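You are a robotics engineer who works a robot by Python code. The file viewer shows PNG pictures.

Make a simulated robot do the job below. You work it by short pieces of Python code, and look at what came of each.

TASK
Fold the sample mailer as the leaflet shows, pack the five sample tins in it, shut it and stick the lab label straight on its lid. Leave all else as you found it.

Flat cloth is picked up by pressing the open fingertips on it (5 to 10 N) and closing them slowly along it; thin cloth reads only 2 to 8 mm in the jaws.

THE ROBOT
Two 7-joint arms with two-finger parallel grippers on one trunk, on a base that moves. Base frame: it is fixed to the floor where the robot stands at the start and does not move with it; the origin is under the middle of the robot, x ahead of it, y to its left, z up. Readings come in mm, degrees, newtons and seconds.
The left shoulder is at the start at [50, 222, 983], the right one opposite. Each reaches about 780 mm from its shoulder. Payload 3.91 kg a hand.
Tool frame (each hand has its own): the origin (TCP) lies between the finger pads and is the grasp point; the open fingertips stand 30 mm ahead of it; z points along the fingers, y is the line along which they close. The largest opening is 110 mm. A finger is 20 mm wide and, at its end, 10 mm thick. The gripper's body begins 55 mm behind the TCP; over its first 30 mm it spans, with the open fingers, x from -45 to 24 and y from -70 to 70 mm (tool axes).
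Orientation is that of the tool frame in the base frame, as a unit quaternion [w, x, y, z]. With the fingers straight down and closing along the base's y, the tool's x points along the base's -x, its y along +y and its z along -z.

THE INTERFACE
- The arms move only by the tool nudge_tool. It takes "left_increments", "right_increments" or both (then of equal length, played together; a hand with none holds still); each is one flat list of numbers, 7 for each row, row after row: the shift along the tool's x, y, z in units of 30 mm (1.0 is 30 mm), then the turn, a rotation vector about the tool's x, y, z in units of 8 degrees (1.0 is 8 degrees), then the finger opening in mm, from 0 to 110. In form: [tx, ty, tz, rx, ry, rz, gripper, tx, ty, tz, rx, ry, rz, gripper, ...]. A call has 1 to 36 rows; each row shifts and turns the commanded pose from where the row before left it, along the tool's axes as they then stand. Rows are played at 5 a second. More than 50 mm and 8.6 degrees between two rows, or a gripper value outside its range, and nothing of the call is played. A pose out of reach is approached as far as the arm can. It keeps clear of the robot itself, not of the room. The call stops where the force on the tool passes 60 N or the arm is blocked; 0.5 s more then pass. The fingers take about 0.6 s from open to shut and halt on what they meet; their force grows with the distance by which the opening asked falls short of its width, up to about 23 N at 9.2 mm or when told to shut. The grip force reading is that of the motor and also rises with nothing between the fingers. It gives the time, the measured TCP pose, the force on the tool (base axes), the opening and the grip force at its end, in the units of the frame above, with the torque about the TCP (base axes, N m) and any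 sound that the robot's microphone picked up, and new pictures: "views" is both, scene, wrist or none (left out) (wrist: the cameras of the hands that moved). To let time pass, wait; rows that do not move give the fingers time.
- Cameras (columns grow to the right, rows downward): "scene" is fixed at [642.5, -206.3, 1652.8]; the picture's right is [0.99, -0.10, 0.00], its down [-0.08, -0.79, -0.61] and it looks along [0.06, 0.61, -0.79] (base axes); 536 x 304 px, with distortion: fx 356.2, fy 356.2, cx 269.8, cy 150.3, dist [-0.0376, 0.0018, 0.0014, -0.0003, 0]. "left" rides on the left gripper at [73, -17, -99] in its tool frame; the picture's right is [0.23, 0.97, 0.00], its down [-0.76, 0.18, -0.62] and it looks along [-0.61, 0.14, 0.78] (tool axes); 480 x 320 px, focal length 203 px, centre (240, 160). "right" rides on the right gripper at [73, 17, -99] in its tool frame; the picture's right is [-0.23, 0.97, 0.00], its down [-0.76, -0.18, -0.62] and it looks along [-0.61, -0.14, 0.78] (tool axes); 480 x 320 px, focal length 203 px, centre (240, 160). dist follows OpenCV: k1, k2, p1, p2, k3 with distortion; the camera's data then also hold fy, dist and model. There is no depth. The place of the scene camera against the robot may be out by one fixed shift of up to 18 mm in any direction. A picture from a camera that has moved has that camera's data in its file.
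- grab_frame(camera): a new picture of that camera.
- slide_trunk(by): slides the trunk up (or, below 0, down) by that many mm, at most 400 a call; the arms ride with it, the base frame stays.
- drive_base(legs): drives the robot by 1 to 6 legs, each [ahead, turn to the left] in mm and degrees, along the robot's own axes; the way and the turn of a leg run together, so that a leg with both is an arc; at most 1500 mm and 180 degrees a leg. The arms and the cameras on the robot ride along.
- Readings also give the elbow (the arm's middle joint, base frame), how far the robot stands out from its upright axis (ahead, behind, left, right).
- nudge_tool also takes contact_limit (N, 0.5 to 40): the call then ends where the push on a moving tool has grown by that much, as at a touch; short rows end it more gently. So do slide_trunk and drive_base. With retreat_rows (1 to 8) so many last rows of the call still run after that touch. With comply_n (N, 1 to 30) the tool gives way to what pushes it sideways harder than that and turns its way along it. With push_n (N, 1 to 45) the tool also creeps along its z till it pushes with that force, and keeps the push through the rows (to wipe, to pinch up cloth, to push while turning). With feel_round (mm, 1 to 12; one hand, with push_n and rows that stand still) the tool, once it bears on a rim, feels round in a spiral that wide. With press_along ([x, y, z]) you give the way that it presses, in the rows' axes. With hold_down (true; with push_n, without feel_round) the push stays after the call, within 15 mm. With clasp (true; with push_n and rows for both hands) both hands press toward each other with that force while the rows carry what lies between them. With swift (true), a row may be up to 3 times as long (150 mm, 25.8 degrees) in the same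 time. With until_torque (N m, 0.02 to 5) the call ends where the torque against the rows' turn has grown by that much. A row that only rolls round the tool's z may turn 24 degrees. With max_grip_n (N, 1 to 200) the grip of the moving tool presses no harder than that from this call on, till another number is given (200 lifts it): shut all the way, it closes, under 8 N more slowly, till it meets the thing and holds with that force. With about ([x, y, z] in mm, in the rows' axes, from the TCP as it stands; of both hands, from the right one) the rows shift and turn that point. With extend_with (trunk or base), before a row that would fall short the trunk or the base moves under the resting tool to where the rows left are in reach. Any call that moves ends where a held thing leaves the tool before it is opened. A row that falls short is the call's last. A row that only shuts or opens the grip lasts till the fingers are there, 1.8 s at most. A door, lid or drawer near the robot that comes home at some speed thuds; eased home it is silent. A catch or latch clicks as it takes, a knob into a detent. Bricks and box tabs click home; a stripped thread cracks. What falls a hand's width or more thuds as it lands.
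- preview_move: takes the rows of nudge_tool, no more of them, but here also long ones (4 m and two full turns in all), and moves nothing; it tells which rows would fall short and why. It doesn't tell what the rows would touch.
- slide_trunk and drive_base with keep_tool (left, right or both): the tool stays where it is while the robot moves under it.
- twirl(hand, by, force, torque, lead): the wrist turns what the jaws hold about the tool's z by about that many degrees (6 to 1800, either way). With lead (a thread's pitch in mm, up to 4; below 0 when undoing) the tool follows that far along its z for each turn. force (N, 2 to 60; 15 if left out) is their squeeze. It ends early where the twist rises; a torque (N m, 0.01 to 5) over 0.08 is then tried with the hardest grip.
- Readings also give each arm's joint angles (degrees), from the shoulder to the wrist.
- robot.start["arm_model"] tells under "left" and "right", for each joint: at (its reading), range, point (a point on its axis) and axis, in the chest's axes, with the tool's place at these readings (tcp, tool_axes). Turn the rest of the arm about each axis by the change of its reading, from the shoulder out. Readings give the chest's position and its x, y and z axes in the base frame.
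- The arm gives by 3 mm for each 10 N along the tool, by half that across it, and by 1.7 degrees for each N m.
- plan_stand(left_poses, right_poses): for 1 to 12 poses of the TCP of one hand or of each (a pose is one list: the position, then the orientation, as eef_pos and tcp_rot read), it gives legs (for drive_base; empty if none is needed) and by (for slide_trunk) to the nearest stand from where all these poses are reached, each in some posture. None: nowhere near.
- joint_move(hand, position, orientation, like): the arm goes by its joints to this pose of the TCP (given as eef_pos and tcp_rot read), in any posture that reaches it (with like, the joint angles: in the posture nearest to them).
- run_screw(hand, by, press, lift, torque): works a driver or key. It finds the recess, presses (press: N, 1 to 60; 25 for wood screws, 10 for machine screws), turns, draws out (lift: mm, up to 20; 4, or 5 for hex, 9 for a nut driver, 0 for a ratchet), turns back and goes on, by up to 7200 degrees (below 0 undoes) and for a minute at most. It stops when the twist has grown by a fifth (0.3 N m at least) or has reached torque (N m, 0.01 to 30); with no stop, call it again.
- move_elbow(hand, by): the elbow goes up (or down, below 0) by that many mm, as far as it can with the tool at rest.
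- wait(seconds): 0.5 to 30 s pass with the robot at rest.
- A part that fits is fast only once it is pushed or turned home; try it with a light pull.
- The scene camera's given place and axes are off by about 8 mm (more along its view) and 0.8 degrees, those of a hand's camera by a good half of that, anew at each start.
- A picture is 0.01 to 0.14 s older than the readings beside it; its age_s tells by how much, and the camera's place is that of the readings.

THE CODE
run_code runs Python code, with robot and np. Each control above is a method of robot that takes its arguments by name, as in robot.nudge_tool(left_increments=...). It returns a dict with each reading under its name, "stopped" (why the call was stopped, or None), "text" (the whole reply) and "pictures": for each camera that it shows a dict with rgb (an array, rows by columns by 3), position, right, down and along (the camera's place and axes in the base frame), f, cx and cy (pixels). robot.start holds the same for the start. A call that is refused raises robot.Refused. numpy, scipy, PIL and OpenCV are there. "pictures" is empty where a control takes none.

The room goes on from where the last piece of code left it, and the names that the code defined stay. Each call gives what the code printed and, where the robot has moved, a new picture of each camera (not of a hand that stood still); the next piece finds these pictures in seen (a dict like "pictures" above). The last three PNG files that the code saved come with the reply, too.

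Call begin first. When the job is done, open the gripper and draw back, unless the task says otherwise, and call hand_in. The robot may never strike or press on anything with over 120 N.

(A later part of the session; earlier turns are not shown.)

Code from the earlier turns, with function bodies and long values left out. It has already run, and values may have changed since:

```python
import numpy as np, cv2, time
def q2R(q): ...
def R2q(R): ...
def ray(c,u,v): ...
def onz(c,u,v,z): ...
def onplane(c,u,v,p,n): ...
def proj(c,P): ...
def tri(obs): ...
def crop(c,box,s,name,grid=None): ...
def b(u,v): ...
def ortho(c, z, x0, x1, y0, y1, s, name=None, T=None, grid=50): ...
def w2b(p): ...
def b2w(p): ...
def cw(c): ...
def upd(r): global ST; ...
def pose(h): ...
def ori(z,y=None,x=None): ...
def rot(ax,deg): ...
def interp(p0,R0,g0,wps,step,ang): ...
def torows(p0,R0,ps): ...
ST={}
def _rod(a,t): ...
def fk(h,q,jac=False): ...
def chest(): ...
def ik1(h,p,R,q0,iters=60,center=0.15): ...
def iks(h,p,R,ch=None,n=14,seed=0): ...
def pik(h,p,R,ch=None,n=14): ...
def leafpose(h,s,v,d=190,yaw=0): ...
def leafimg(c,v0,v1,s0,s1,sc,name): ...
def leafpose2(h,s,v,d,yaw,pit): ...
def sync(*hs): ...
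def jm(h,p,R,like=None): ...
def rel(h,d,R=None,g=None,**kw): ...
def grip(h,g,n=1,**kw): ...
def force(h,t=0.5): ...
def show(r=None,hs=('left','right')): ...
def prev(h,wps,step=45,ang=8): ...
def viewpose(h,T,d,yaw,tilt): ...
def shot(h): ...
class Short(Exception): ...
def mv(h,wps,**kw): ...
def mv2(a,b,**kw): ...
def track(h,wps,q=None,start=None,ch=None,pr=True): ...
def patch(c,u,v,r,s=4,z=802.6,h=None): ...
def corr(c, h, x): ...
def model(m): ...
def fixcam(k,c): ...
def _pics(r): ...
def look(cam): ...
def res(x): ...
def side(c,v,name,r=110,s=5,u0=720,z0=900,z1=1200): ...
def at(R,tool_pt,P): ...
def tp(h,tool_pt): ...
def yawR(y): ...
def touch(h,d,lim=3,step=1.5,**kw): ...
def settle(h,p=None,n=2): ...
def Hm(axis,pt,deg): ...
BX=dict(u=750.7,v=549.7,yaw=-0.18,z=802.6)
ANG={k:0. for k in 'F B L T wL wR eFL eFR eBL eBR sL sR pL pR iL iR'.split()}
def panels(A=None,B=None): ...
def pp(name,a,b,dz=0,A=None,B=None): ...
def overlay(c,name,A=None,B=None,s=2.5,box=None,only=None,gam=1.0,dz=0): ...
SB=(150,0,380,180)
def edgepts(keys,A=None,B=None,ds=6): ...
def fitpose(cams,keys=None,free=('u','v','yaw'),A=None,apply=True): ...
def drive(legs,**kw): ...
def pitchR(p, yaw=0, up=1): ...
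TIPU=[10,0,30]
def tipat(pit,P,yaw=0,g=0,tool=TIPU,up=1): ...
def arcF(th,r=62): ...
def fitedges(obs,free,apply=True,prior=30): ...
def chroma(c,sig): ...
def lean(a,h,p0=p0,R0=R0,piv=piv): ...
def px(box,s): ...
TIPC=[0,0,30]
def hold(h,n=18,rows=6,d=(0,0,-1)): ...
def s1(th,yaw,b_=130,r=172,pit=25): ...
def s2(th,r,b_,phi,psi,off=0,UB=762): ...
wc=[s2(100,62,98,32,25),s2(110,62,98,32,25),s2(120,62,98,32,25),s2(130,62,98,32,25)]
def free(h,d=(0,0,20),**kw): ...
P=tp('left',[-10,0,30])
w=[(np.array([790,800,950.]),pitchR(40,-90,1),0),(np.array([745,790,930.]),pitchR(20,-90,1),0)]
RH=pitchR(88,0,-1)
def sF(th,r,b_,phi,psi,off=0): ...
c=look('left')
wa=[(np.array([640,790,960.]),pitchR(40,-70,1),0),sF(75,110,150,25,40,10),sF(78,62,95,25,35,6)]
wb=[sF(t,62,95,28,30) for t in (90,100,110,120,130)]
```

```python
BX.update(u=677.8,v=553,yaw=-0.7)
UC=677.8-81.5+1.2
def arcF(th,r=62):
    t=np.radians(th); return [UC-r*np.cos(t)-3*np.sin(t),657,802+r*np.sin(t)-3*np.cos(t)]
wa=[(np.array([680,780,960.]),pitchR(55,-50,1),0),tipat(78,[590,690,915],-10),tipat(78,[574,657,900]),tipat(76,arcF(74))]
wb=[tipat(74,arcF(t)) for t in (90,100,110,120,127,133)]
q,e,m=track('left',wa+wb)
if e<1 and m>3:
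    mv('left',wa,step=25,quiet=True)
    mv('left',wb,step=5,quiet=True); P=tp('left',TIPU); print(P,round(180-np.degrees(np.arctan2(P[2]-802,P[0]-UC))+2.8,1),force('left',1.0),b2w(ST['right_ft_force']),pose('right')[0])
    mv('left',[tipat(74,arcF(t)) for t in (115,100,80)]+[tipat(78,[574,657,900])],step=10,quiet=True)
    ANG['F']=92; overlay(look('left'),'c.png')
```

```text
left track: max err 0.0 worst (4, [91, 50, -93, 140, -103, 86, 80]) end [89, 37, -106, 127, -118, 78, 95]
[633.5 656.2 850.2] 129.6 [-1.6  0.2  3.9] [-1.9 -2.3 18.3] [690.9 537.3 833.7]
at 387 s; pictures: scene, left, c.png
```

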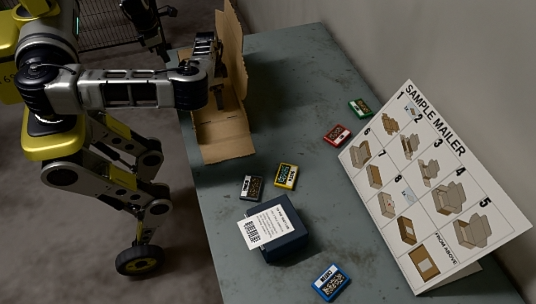

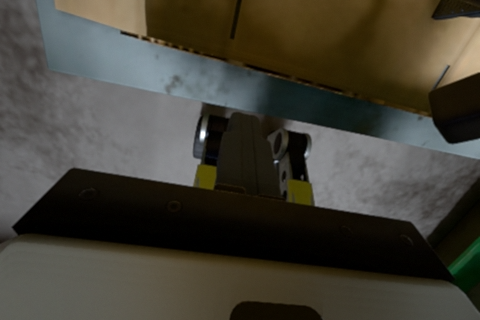

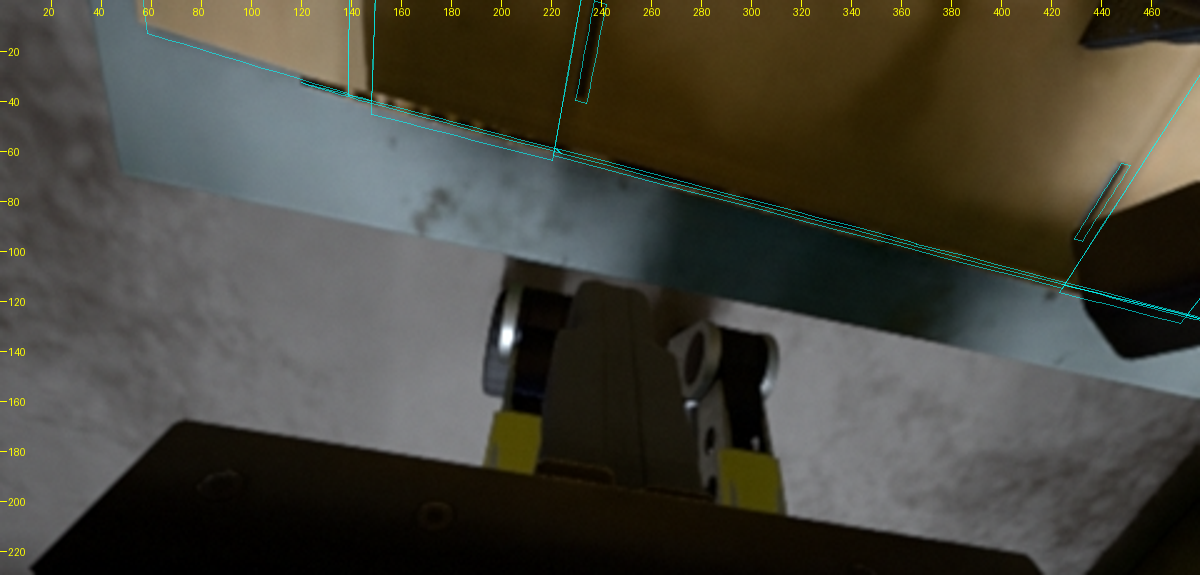

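```python
h17=r'''
def bR(): return rot([0,0,1],BX['yaw']) if BX['yaw'] else np.eye(3)
def bw(a,b,z): 
    p=bR()@[a,b,0]; return np.array([BX['u']+p[0],BX['v']+p[1],z])
def wb_(P):
    p=bR().T@(np.array(P,float)-[BX['u'],BX['v'],0]); return p
def sideR(s,pit,dyaw=0,up=1): return pitchR(pit,-90*s+BX['yaw']+dyaw,up)
def sidetip(s,pit,a,b,z,g=0,dyaw=0,tool=(10,0,30),up=1):
    R=sideR(s,pit,dyaw,up); return (at(R,tool,bw(a,s*b,z)),R,g)
def earpath(s,f,alphas,r=50,pit=28,z=852):
    # s: +1 left, -1 right; f: -1 front, +1 back
    out=[]
    for al in alphas:
        t=np.radians(al); a=f*(81.5-r*np.sin(t)+3*np.cos(t)); b=123.5+r*np.cos(t)+3*np.sin(t)
        out.append(sidetip(s,pit,a+f*(10 if al<=90 else -10),b,z))
    return out
'''
exec(h17); open('h.py','a').write(h17)
BX.update(u=678.3,v=553.5,yaw=-0.6)
pre=[(np.array([590,740,940.]),pitchR(65,-45,1),0),sidetip(1,35,-100,225,900),sidetip(1,28,-104,176,852)]
e1=earpath(1,-1,[0,20,40,60,80,90]); 
mid=[sidetip(1,28,-20,170,852),sidetip(1,28,0,225,860),sidetip(1,28,104,225,860),sidetip(1,28,104,176,852)]
e2=earpath(1,1,[0,20,40,60,80,90])
post=[sidetip(1,28,20,175,852),sidetip(1,28,0,185,852,50),sidetip(1,28,0,91,852,50)]
q,e,m=track('left',pre+e1+mid+e2+post)
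o=pik('left',*pre[1][:2])
for q,_,_ in o: track('left',pre[2:]+e1+mid+e2+post,q=q,start=pre[1][:2])
```

```text
left track: max err 9.6 worst (1, [90, 57, -96, 143, -111, 77, 67]) end [61, 56, -86, 95, -40, 46, -90]
l [-10  70   1 113 121 -73 101] margin 31 elbow [ 307. 1050. 1031.]
l [ -9  78  -6 113 -52  66 -84] margin 31 elbow [ 315. 1061. 1067.]
l [ 66  88 -89 113 -39  58 -94] margin 31 elbow [ 334. 1068. 1123.]
l [ 25  87 -47 113 138 -59  88] margin 26 elbow [ 330. 1068. 1114.]
left track: max err 0.0 worst (23, [49, 37, -37, 47, 112, -92, 84]) end [30, 47, -42, 95, 112, -63, 106]
left track: max err 0.0 worst (25, [51, 39, -43, 47, -63, 90, -97]) end [37, 51, -53, 95, -61, 58, -78]
left track: max err 0.0 worst (32, [62, 84, -91, 112, -36, 52, -99]) end [58, 56, -84, 95, -42, 47, -89]
left track: max err 0.0 worst (26, [22, 82, -48, 112, 138, -55, 86]) end [33, 48, -46, 95, 114, -61, 105]
left track: max err 197.0 worst (1, [-65, 138, 6, 103, -143, -51, 24]) end [-65, 146, 18, 96, -137, -47, 30]
left track: max err 0.0 worst (2, [102, -4, 145, 111, -96, -97, -9]) end [100, -20, 145, 95, -79, -98, 14]
at 387 s; pictures: none, as the robot has not moved
```

```python
pre=[(np.array([610,740,940.]),pitchR(78,-10,1),0),(np.array([630,810,940.]),pitchR(55,-65,1),0),sidetip(1,35,-100,235,900),sidetip(1,28,-104,176,852)]
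q,e,m=track('left',pre+e1+mid+e2+post)
if e<1 and m>3:
    mv('left',pre,step=25)
    overlay(look('left'),'a.png')
    mv('left',e1,step=6)
    overlay(look('left'),'b.png',A={'eFL':90})
    mv('left',mid[:2],step=15)
    overlay(look('left'),'c.png',A={'eFL':55})
```

```text
left track: max err 0.0 worst (5, [90, 47, -95, 139, -105, 86, 89]) end [60, 56, -86, 95, -40, 46, -90]
t 392.3 | stop:  | stops so far: 1, the hardest at 79 N
  L p [574.8 759.8 857.5] z [-0.01, -0.88, -0.47] y [-1.0, 0.01, 0.0] F [-0.2 -0.5 -0.4] w 0.0 g 13.7 q [66, 79, -103, 110, -29, 46, -108]
t 395.7 | stop:  | stops so far: 1, the hardest at 79 N
  L p [635.7 711.  857.5] z [-0.01, -0.88, -0.47] y [-1.0, 0.01, 0.0] F [-0.7  0.8 -0.3] w 0.0 g 13.2 q [71, 65, -104, 102, -28, 43, -102]
t 397.8 | stop:  | stops so far: 1, the hardest at 79 N
  L p [679.8 808.8 866. ] z [-0.01, -0.88, -0.47] y [-1.0, 0.01, 0.0] F [-0.4  0.7 -0.5] w 0.0 g 13.5 q [70, 66, -98, 83, -25, 63, -108]
at 398 s; pictures: scene, left, a.png, b.png, c.png
```

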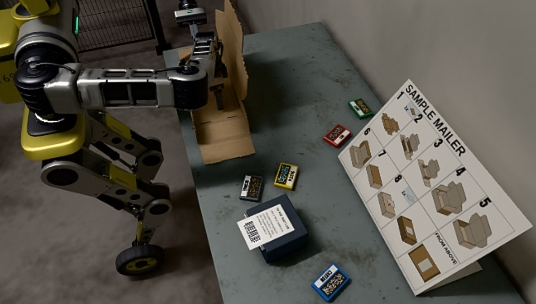

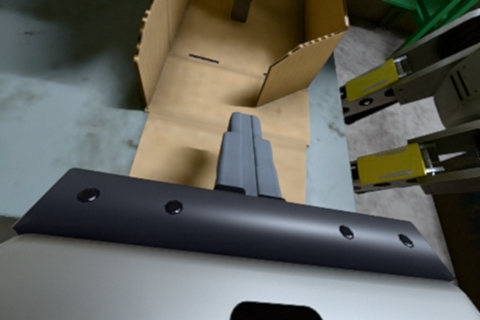

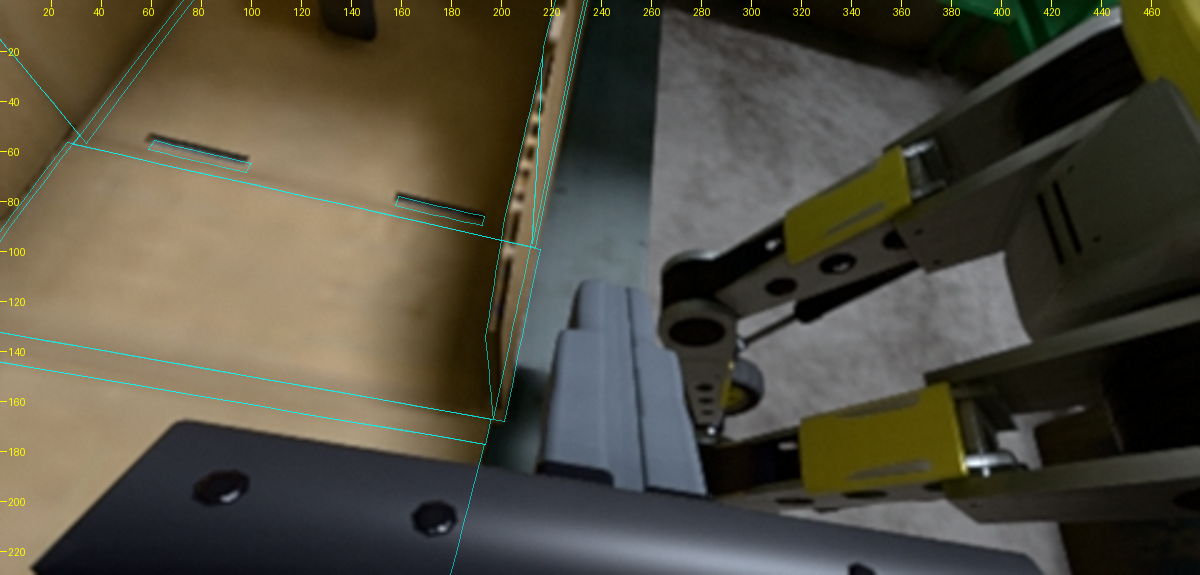

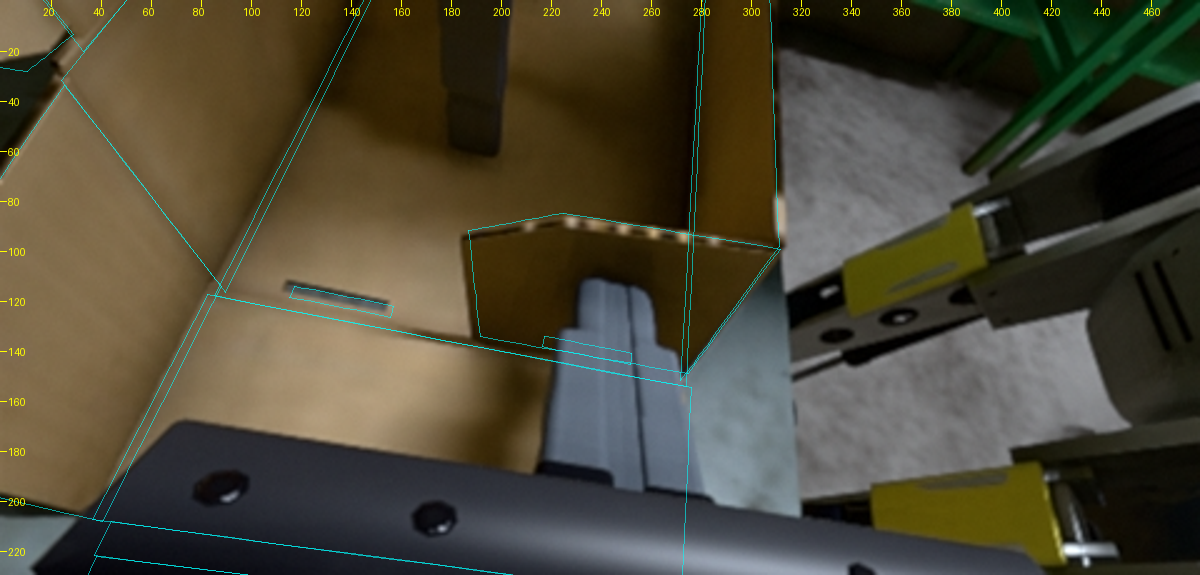

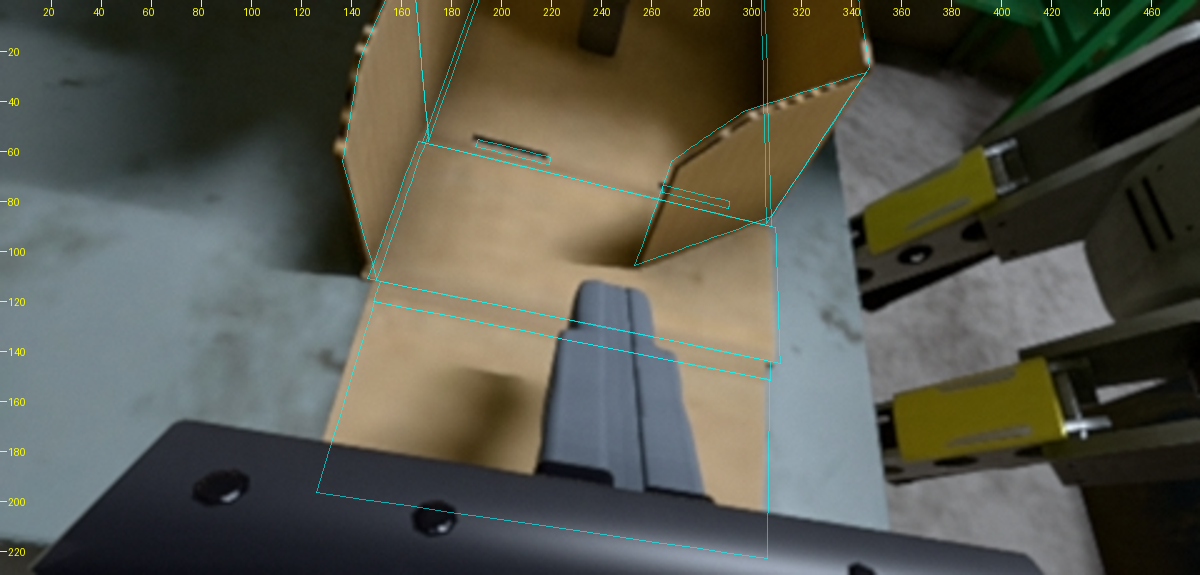

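```python
BX['v']=552.3
mv('left',mid[2:],step=20,quiet=True)
mv('left',e2,step=6)
mv('left',[sidetip(1,28,25,165,852),sidetip(1,28,0,190,852),sidetip(1,28,0,190,852,50),sidetip(1,28,0,186,852,50)],step=15,quiet=True)
overlay(look('left'),'a.png',A={'eFL':55,'eBL':55})
mv('left',[sidetip(1,28,0,120,852,50)],step=8,quiet=True)
mv('left',[sidetip(1,28,0,90,852,50)],step=4,tail=3); print(wb_(tp('left',TIPU)))
overlay(look('left'),'b.png',A={'eFL':128,'eBL':128})
mv('left',[sidetip(1,28,0,185,860,50)],step=10)
overlay(look('left'),'c.png',A={'eFL':90,'eBL':90})
```

```text
t 403.6 | stop:  | stops so far: 1, the hardest at 79 N
  L p [723.  718.6 858.8] z [0.0, -0.88, -0.47] y [-1.0, -0.0, -0.0] F [ 5.9 12.   3.9] w 0.0 g 13.6 q [72, 54, -100, 82, -25, 52, -102]
t 410.7 | stop:  | stops so far: 1, the hardest at 79 N
  L p [677.2 672.4 857.5] z [-0.01, -0.88, -0.47] y [-1.0, 0.01, -0.0] F [0.1 1.5 0.5] w 50.2 g 0.1 q [73, 55, -103, 96, -28, 41, -98]
[ -2.4  88.9 852.3]
t 413.1 | stop:  | stops so far: 1, the hardest at 79 N
  L p [678.6 767.2 865.6] z [-0.01, -0.88, -0.47] y [-1.0, 0.01, -0.0] F [-0.7  0.9  0.3] w 50.2 g 0.0 q [71, 64, -100, 88, -25, 56, -106]
at 413 s; pictures: scene, right, left, a.png, b.png, c.png
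```

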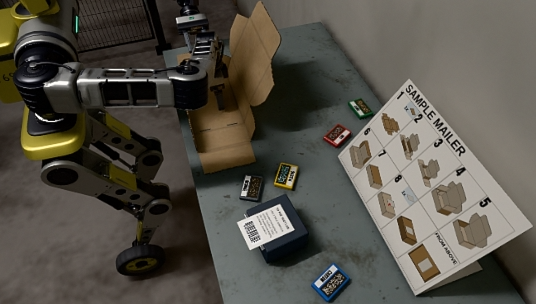

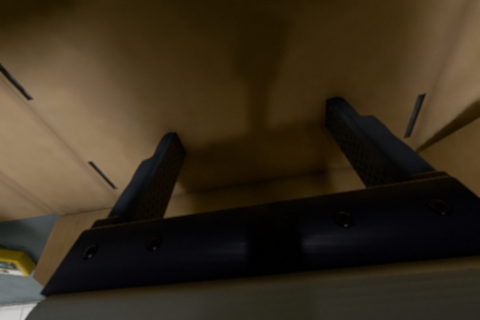

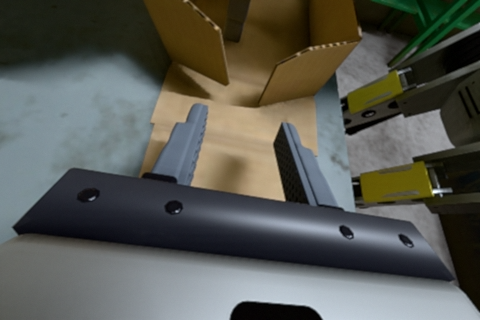

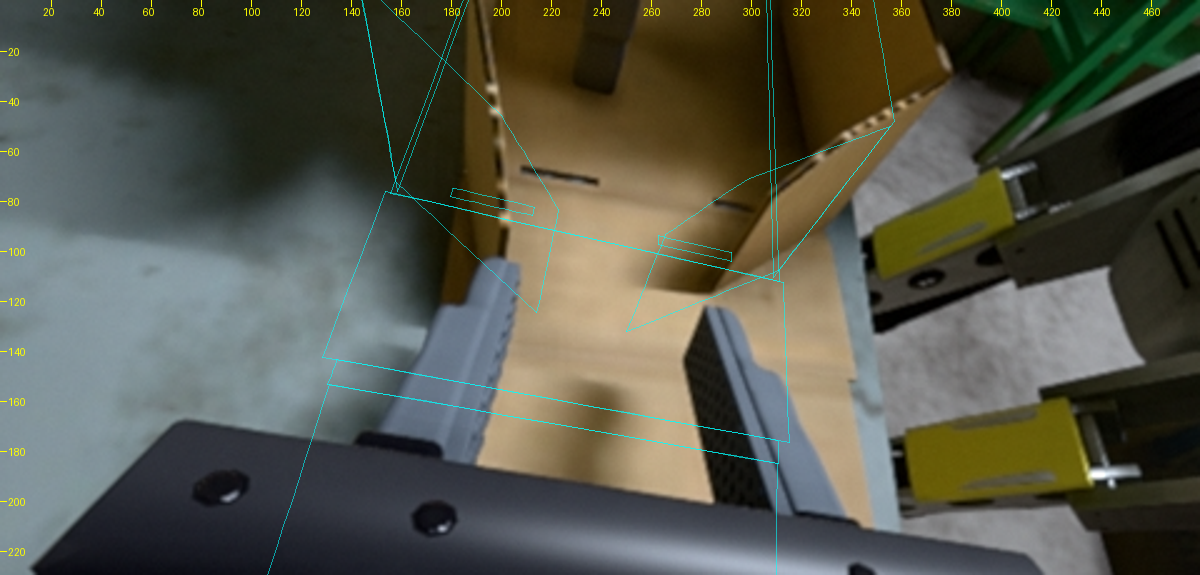

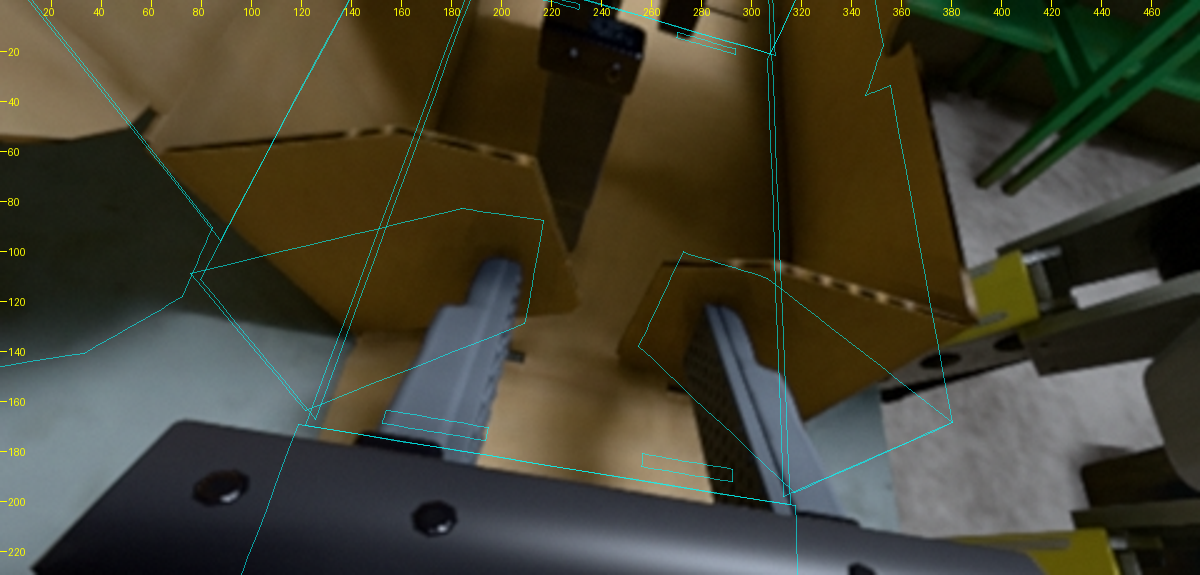

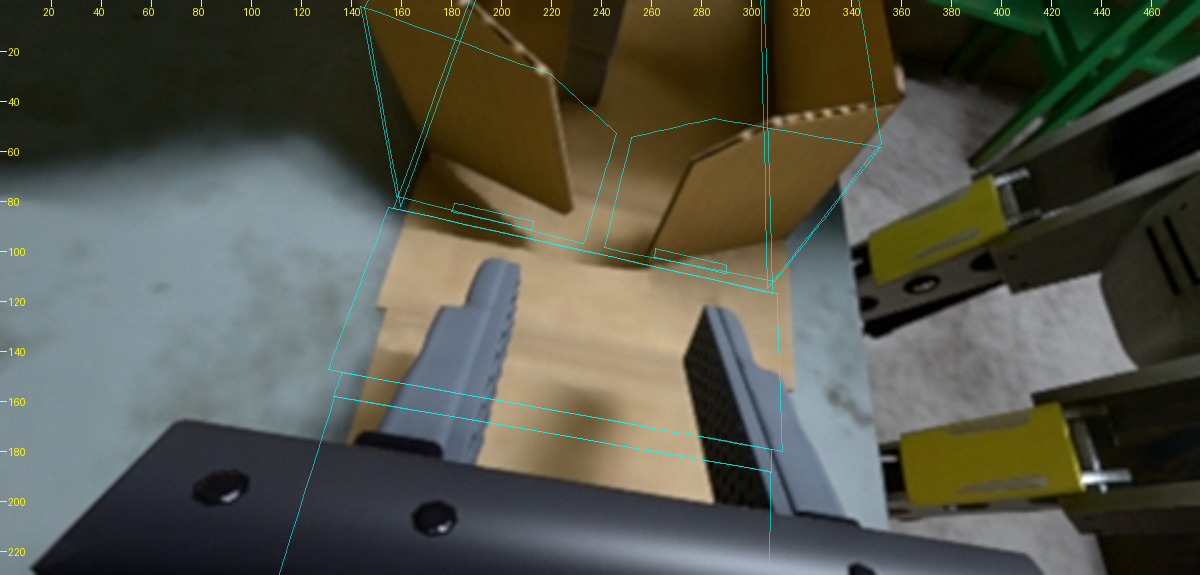

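```python
mv('left',[sidetip(1,35,0,230,900,110)],quiet=True)
c=look('left'); cs=look('scene'); cr=look('right'); show()
BX.update(u=672,v=533,yaw=2)
ANG.update(B=68,L=-3,eFL=65,eBL=75,F=90,wL=14)
overlay(c,'a.png'); overlay(cs,'b.png',box=SB,s=5); overlay(cr,'c.png');
```

```text
L p [677.6 814.5 909.4] z [-0.01, -0.82, -0.57] y [-1.0, 0.01, -0.0] F [-0.3  0.3  0. ] w 110.2 g 0.0 q [80, 71, -100, 91, -34, 63, -96]
  R p [694.2 533.5 834.5] z [0.04, -0.0, -1.0] y [0.01, 1.0, -0.0] F [ 2.2 -5.2 18.2] w 99.8 g 0.1 q [84, 15, -104, 89, 82, -74, 77]
at 414 s; pictures: scene, left, a.png, b.png, c.png
```

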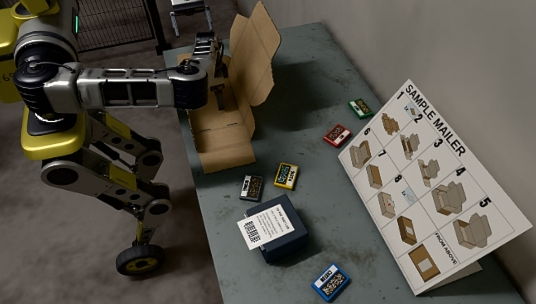

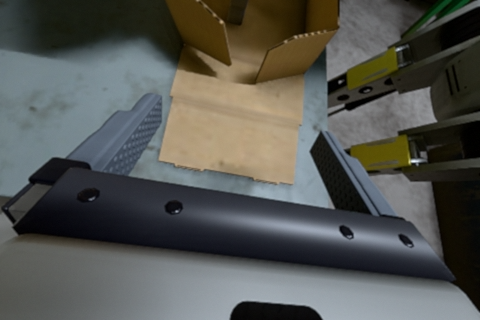

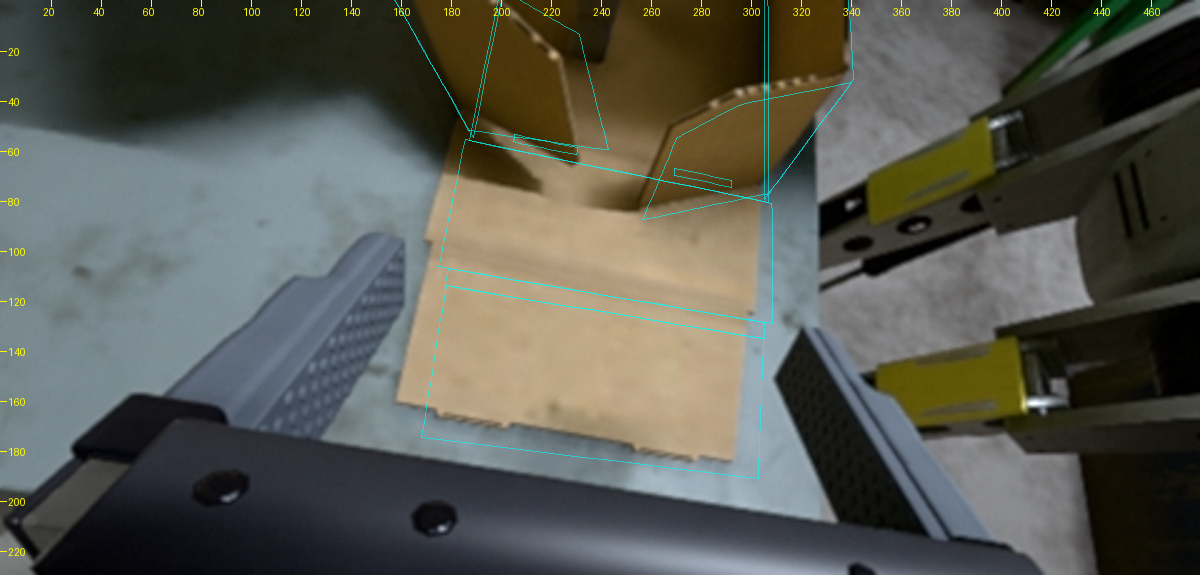

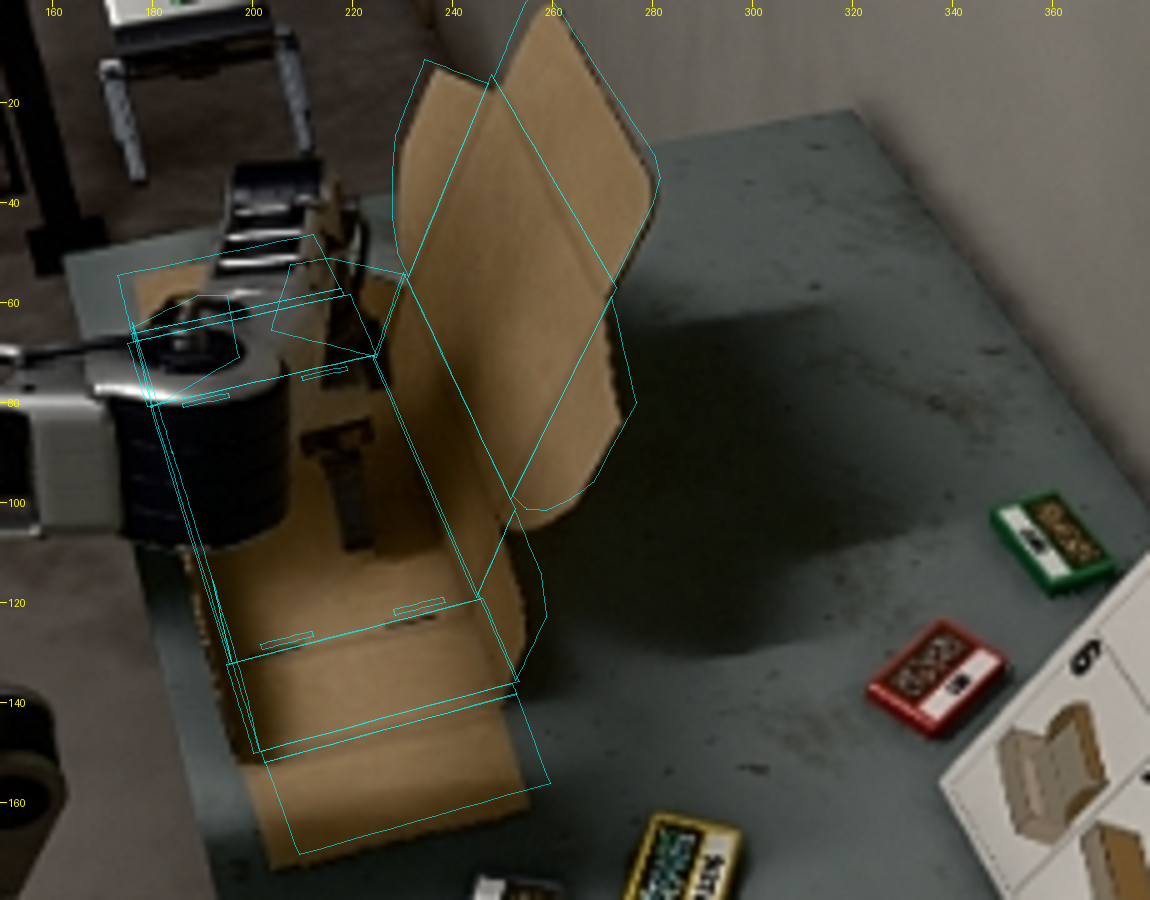

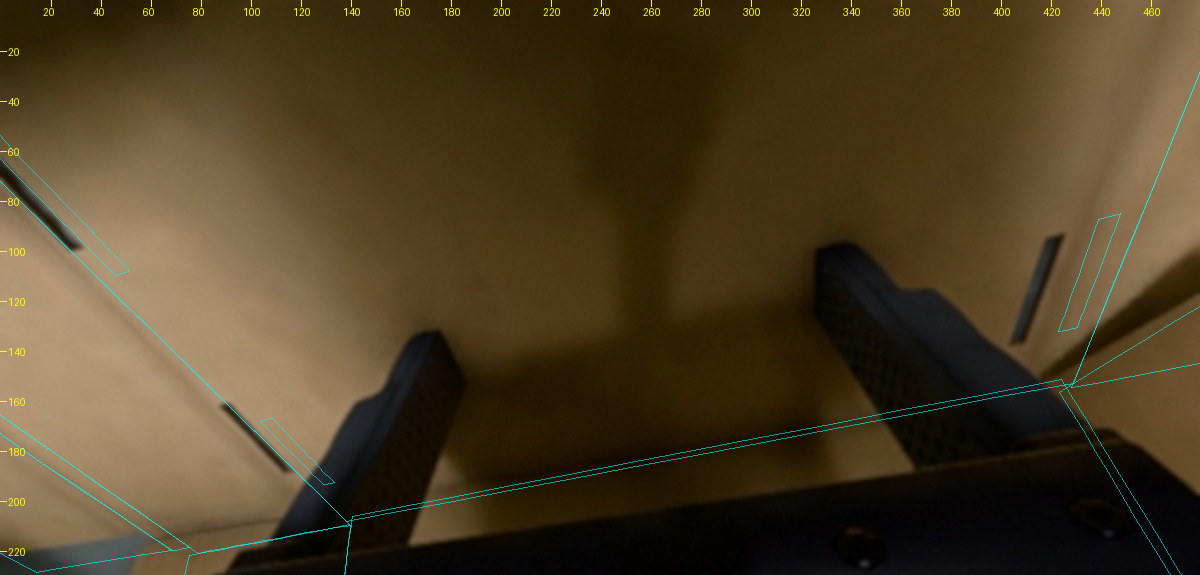

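```python
k=lambda x,y:(x/2.5-.5,y/2.5-.5)
ks=px(SB[:2],5)
obs=[(c,*k(397,402),'iL',(76,280.5),None,0),(c,*k(732,461),'iL',(-76,280.5),None,0),(c,*k(425,240),'sL',(83.5,200),None,0),
(cr,*k(1037,289),'base',(43.2,119.3),None,0),(cr,*k(258,438),'base',(43.2,-119.3),None,0),
(c,*k(573,166),'eBL',(85,200.5),None),(c,*k(555,55),'eBL',(140,200.5),None),(c,*k(638,211),'eFL',(-85,200.5),None),(c,*k(670,126),'eFL',(-140,200.5),None),(c,*k(845,72),'F',(-157,123.5),None),
(cs,*ks(613,294),'L',(315.5,-114.5),None),(cs,*ks(497,92),'L',(315.5,114.5),None),(cs,*ks(437,68),'wL',(286,180.5),None),(cs,*ks(621,421),'wR',(286,-180.5),None)]
fitedges(obs,['u','v','yaw','B','L','eBL','eFL','F','wL','wR'])
overlay(c,'a.png'); overlay(cs,'b.png',box=SB,s=5);
```

```text
fit {'u': 671.6, 'v': 524.1, 'yaw': -0.5, 'B': 70.5, 'L': -4.5, 'eBL': 61.4, 'eFL': 62.4, 'F': 89.2, 'wL': 13.1, 'wR': 2.3} res [-1.3  1.1 -0.6 -1.4  0.9  0.4 -0.5 -0.1 -0.1  3.  -0.5  1.8  2.9  0.1  2.  -3.4  0.2 -0.2  1.8  0.5 -0.5  0.9 -0.1 -0.1 -0.2  0.4 -0.4 -0.3 -0.1  0.3 -3.
 -3.2 -5.1  2.1  1.5  3.2 -0.1 -0.1 -0.2 -0.4 -0.7 -0.9]
at 414 s; pictures: a.png, b.png
```

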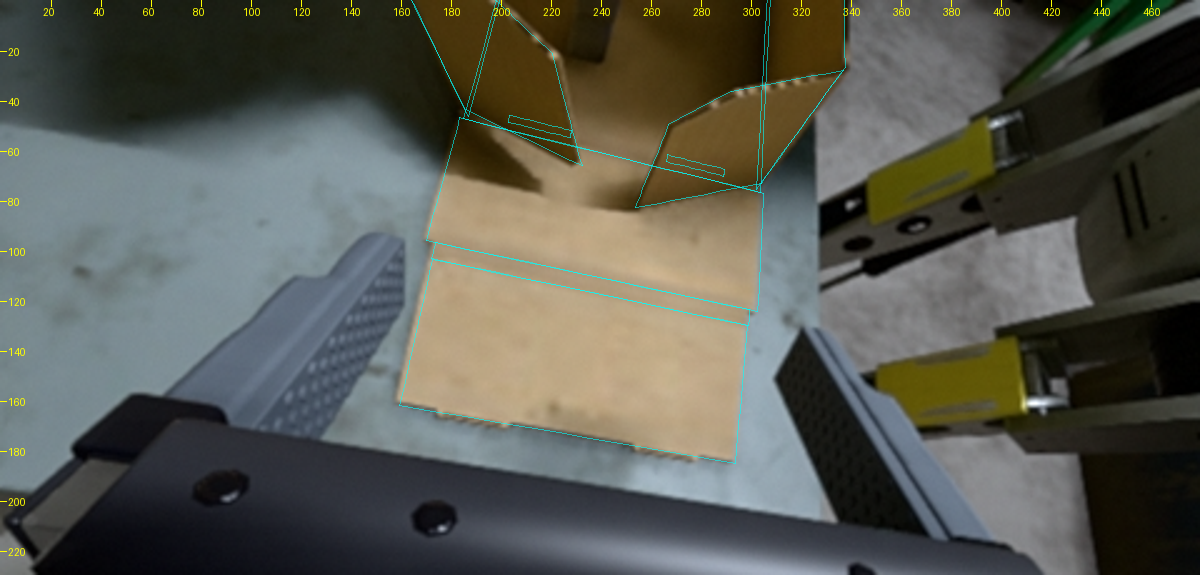

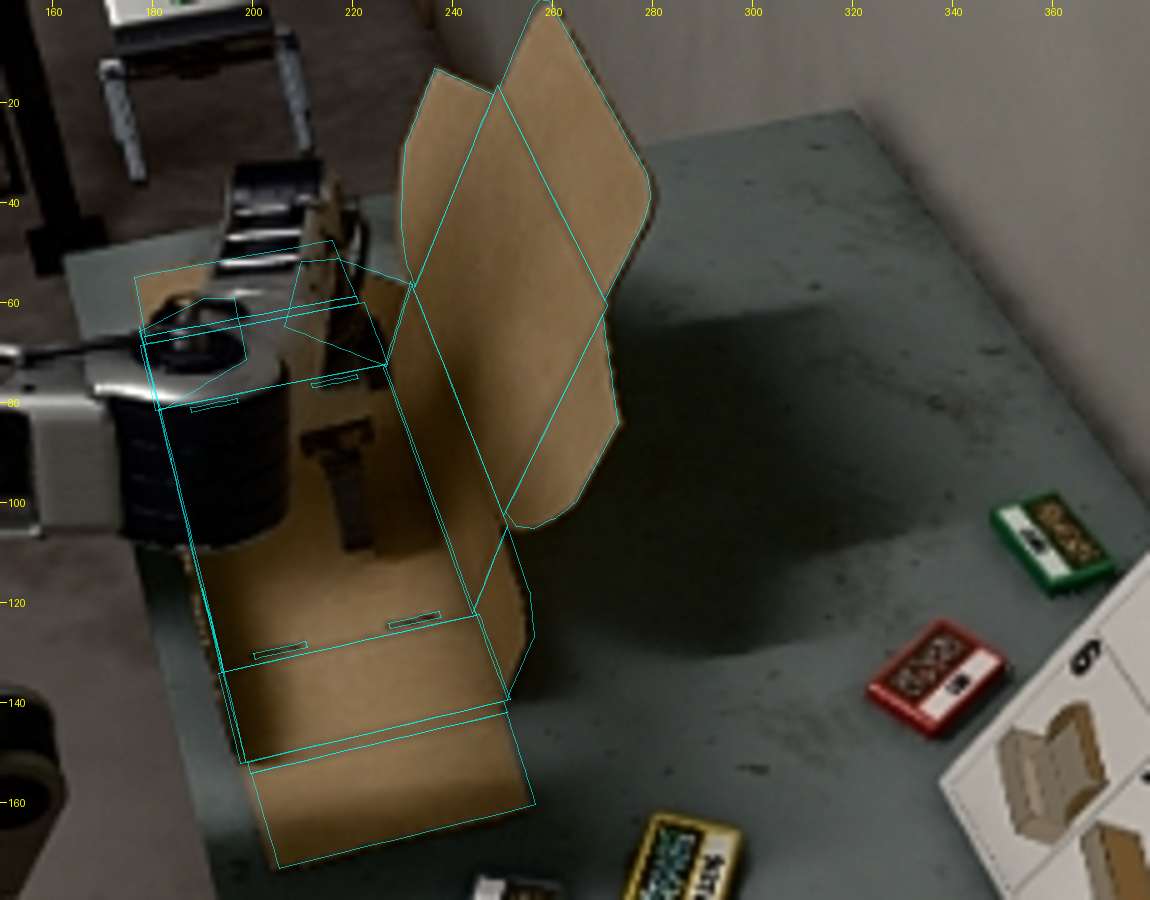

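```python
BX.update(u=672,v=524.3,yaw=-0.5)
free('right',[0,0,22])
RH=pitchR(72,0,-1)
mv('right',[(at(RH,TIPC,bw(-18,-8,822)),RH,100)],step=10,ang=3,quiet=True)
touch('right',[0,0,-22],5,step=1.3); hold('right',18)
def unf(al,ah,pit,off=0):
    P=pp('eBL',85+45,123.5+55,off,A={'eBL':al})
    R=sideR(1,pit,ah)
    return (at(R,[0,-10,30],P),R,0)
print(sideR(1,58,65))
wa=[sidetip(1,45,0,200,920,0),(unf(61,66,58,10)[0]+[0,0,55],unf(61,66,58)[1],0),unf(61,66,58,10)]
wb=[unf(50,58,58),unf(30,40,55),unf(10,20,50),unf(-10,5,45),unf(-25,0,42)]
print([wb_(w_[0]) for w_ in wa+wb])
q,e,m=track('left',wa+wb)
if e<1 and m>3:
    mv('left',wa,step=20)
    overlay(look('left'),'a.png')
```

```text
t 419.6 | stop: stopped in row 15 (right hand): the force on the tool changed by as much as was asked; the commanded pose now  | stops so far: 1, the hardest at 79 N
  R p [642.3 513.7 834.6] z [0.31, -0.0, -0.95] y [-0.0, 1.0, -0.0] F [-0.5 -0.6  1.4] w 99.9 g 0.0 q [86, 21, -110, 114, 58, -75, 102]
t 421.0 | stop:  | stops so far: 1, the hardest at 79 N
  R p [642.2 513.7 834.3] z [0.32, -0.0, -0.95] y [-0.0, 1.0, -0.0] F [-1.6 -4.5 17.4] w 99.8 g 0.1 q [86, 21, -110, 114, 58, -75, 102]
[[ 0.8 -0.4  0.5]
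 [-0.4 -0.9 -0.2]
 [ 0.5  0.  -0.8]]
[array([ -0. , 228.3, 934.1]), array([ 28.5, 137.3, 945.1]), array([ 28.5, 137.3, 890.1]), array([ 38.2, 157.6, 886.6]), array([ 51.7, 177.1, 880.9]), array([ 71.2, 192.1, 873.4]), array([ 93.4, 198.2, 865.3]), array([108.2, 196.3, 859.5])]
left track: max err 0.0 worst (20, [95, 54, -104, 124, -115, 53, 44]) end [71, 43, -87, 68, -50, 62, -84]
t 424.9 | stop:  | stops so far: 1, the hardest at 79 N
  L p [700.2 662.3 890.2] z [0.49, -0.22, -0.84] y [-0.41, -0.91, -0.01] F [ 0.1 -0.   0.3] w 0.0 g 17.3 q [94, 45, -111, 122, -129, 56, 67]
at 425 s; pictures: scene, right, left, a.png
```

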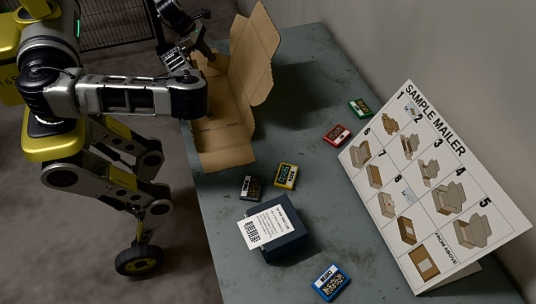

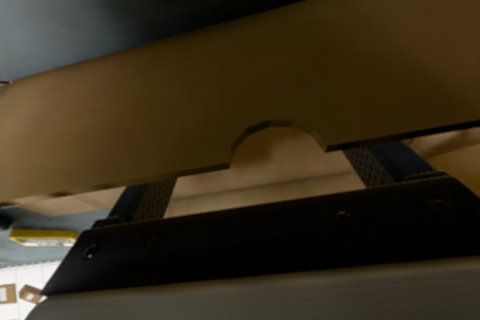

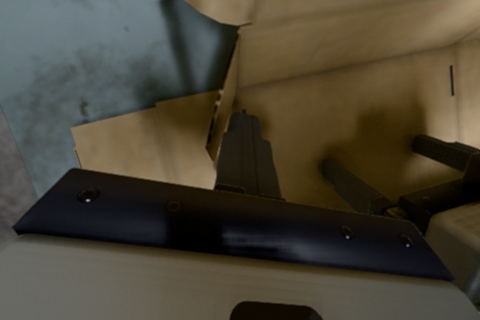

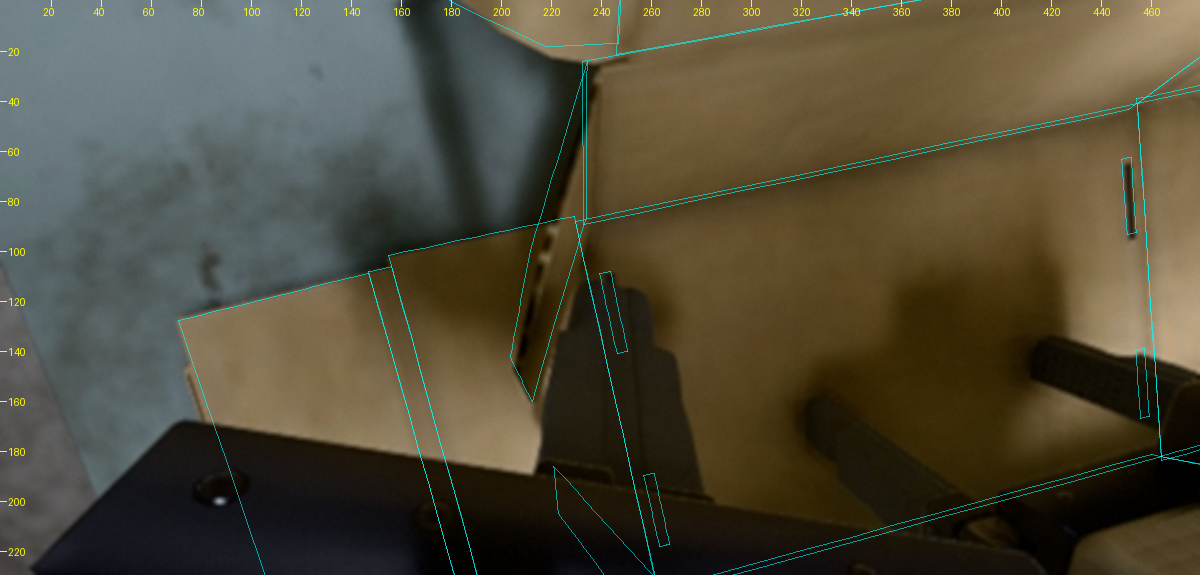

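```python
mv('left',wb+[unf(-36,0,42)],step=6,ang=4)
overlay(look('left'),'a.png',A={'eBL':-25,'B':64})
mv('left',[unf(-10,0,42),unf(15,0,42),sidetip(1,40,55,225,880)],step=12,ang=5,quiet=True)
overlay(look('left'),'b.png',A={'eBL':0})
```

```text
t 430.3 | stop:  | stops so far: 1, the hardest at 79 N
  L p [787.6 717.8 858.3] z [-0.0, -0.75, -0.67] y [-1.0, 0.01, -0.01] F [-2.3  1.2  1. ] w 0.0 g 17.1 q [76, 43, -95, 67, -43, 60, -87]
at 433 s; pictures: scene, left, a.png, b.png
```

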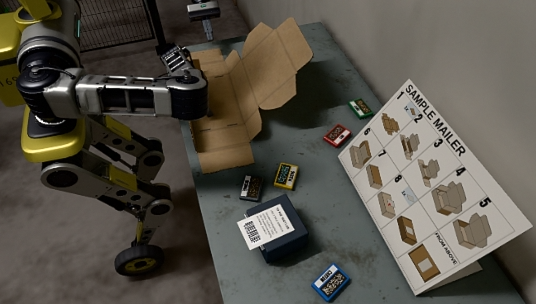

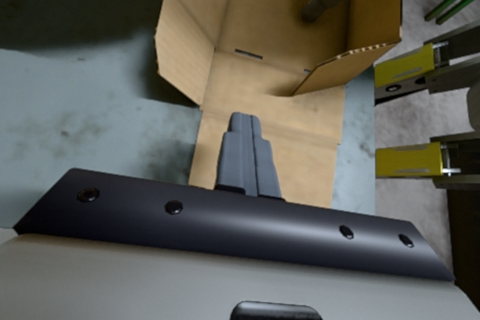

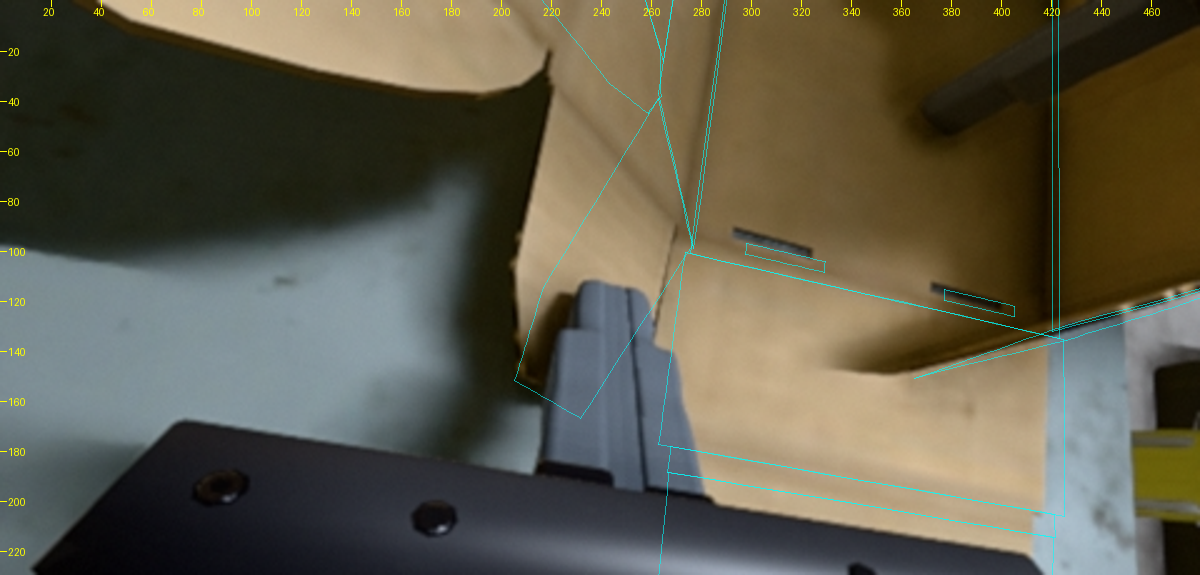

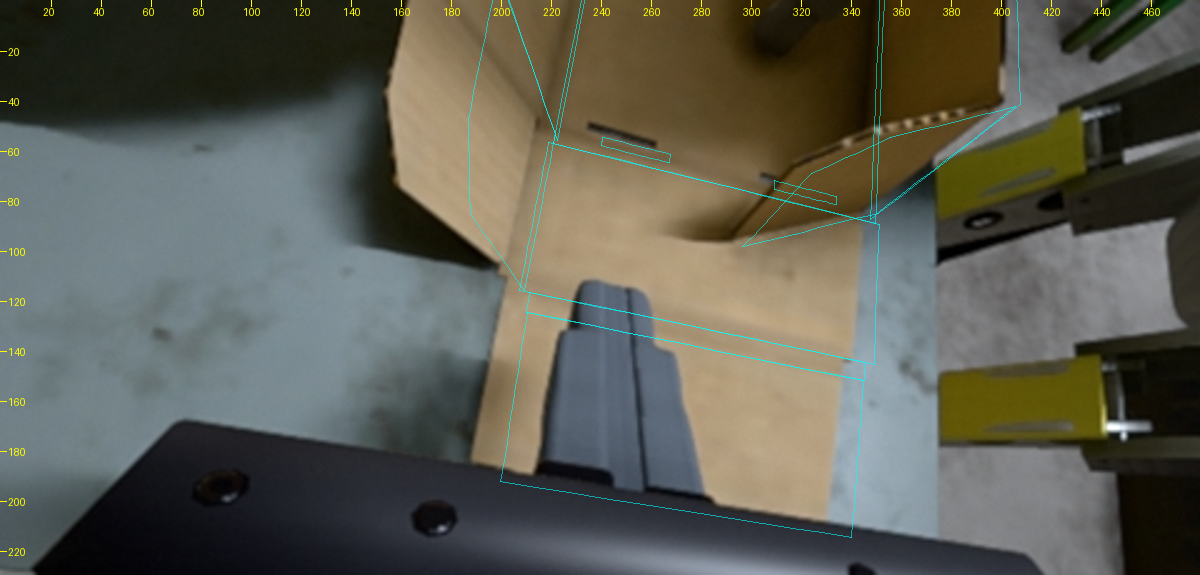

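```python
mv('left',[sidetip(1,40,60,250,930,110)],quiet=True)
c=look('left'); cs=look('scene')
ANG.update(B=46,eBL=2); BX.update(u=676,v=520,yaw=-1.5)
fitpose([c,cs],keys=['iL','iR'])
overlay(c,'a.png'); overlay(cs,'b.png',box=SB,s=5);
```

```text
fit {'u': 674.3, 'v': 520.4, 'yaw': -2.6} 36.4
at 434 s; pictures: scene, left, a.png, b.png
```

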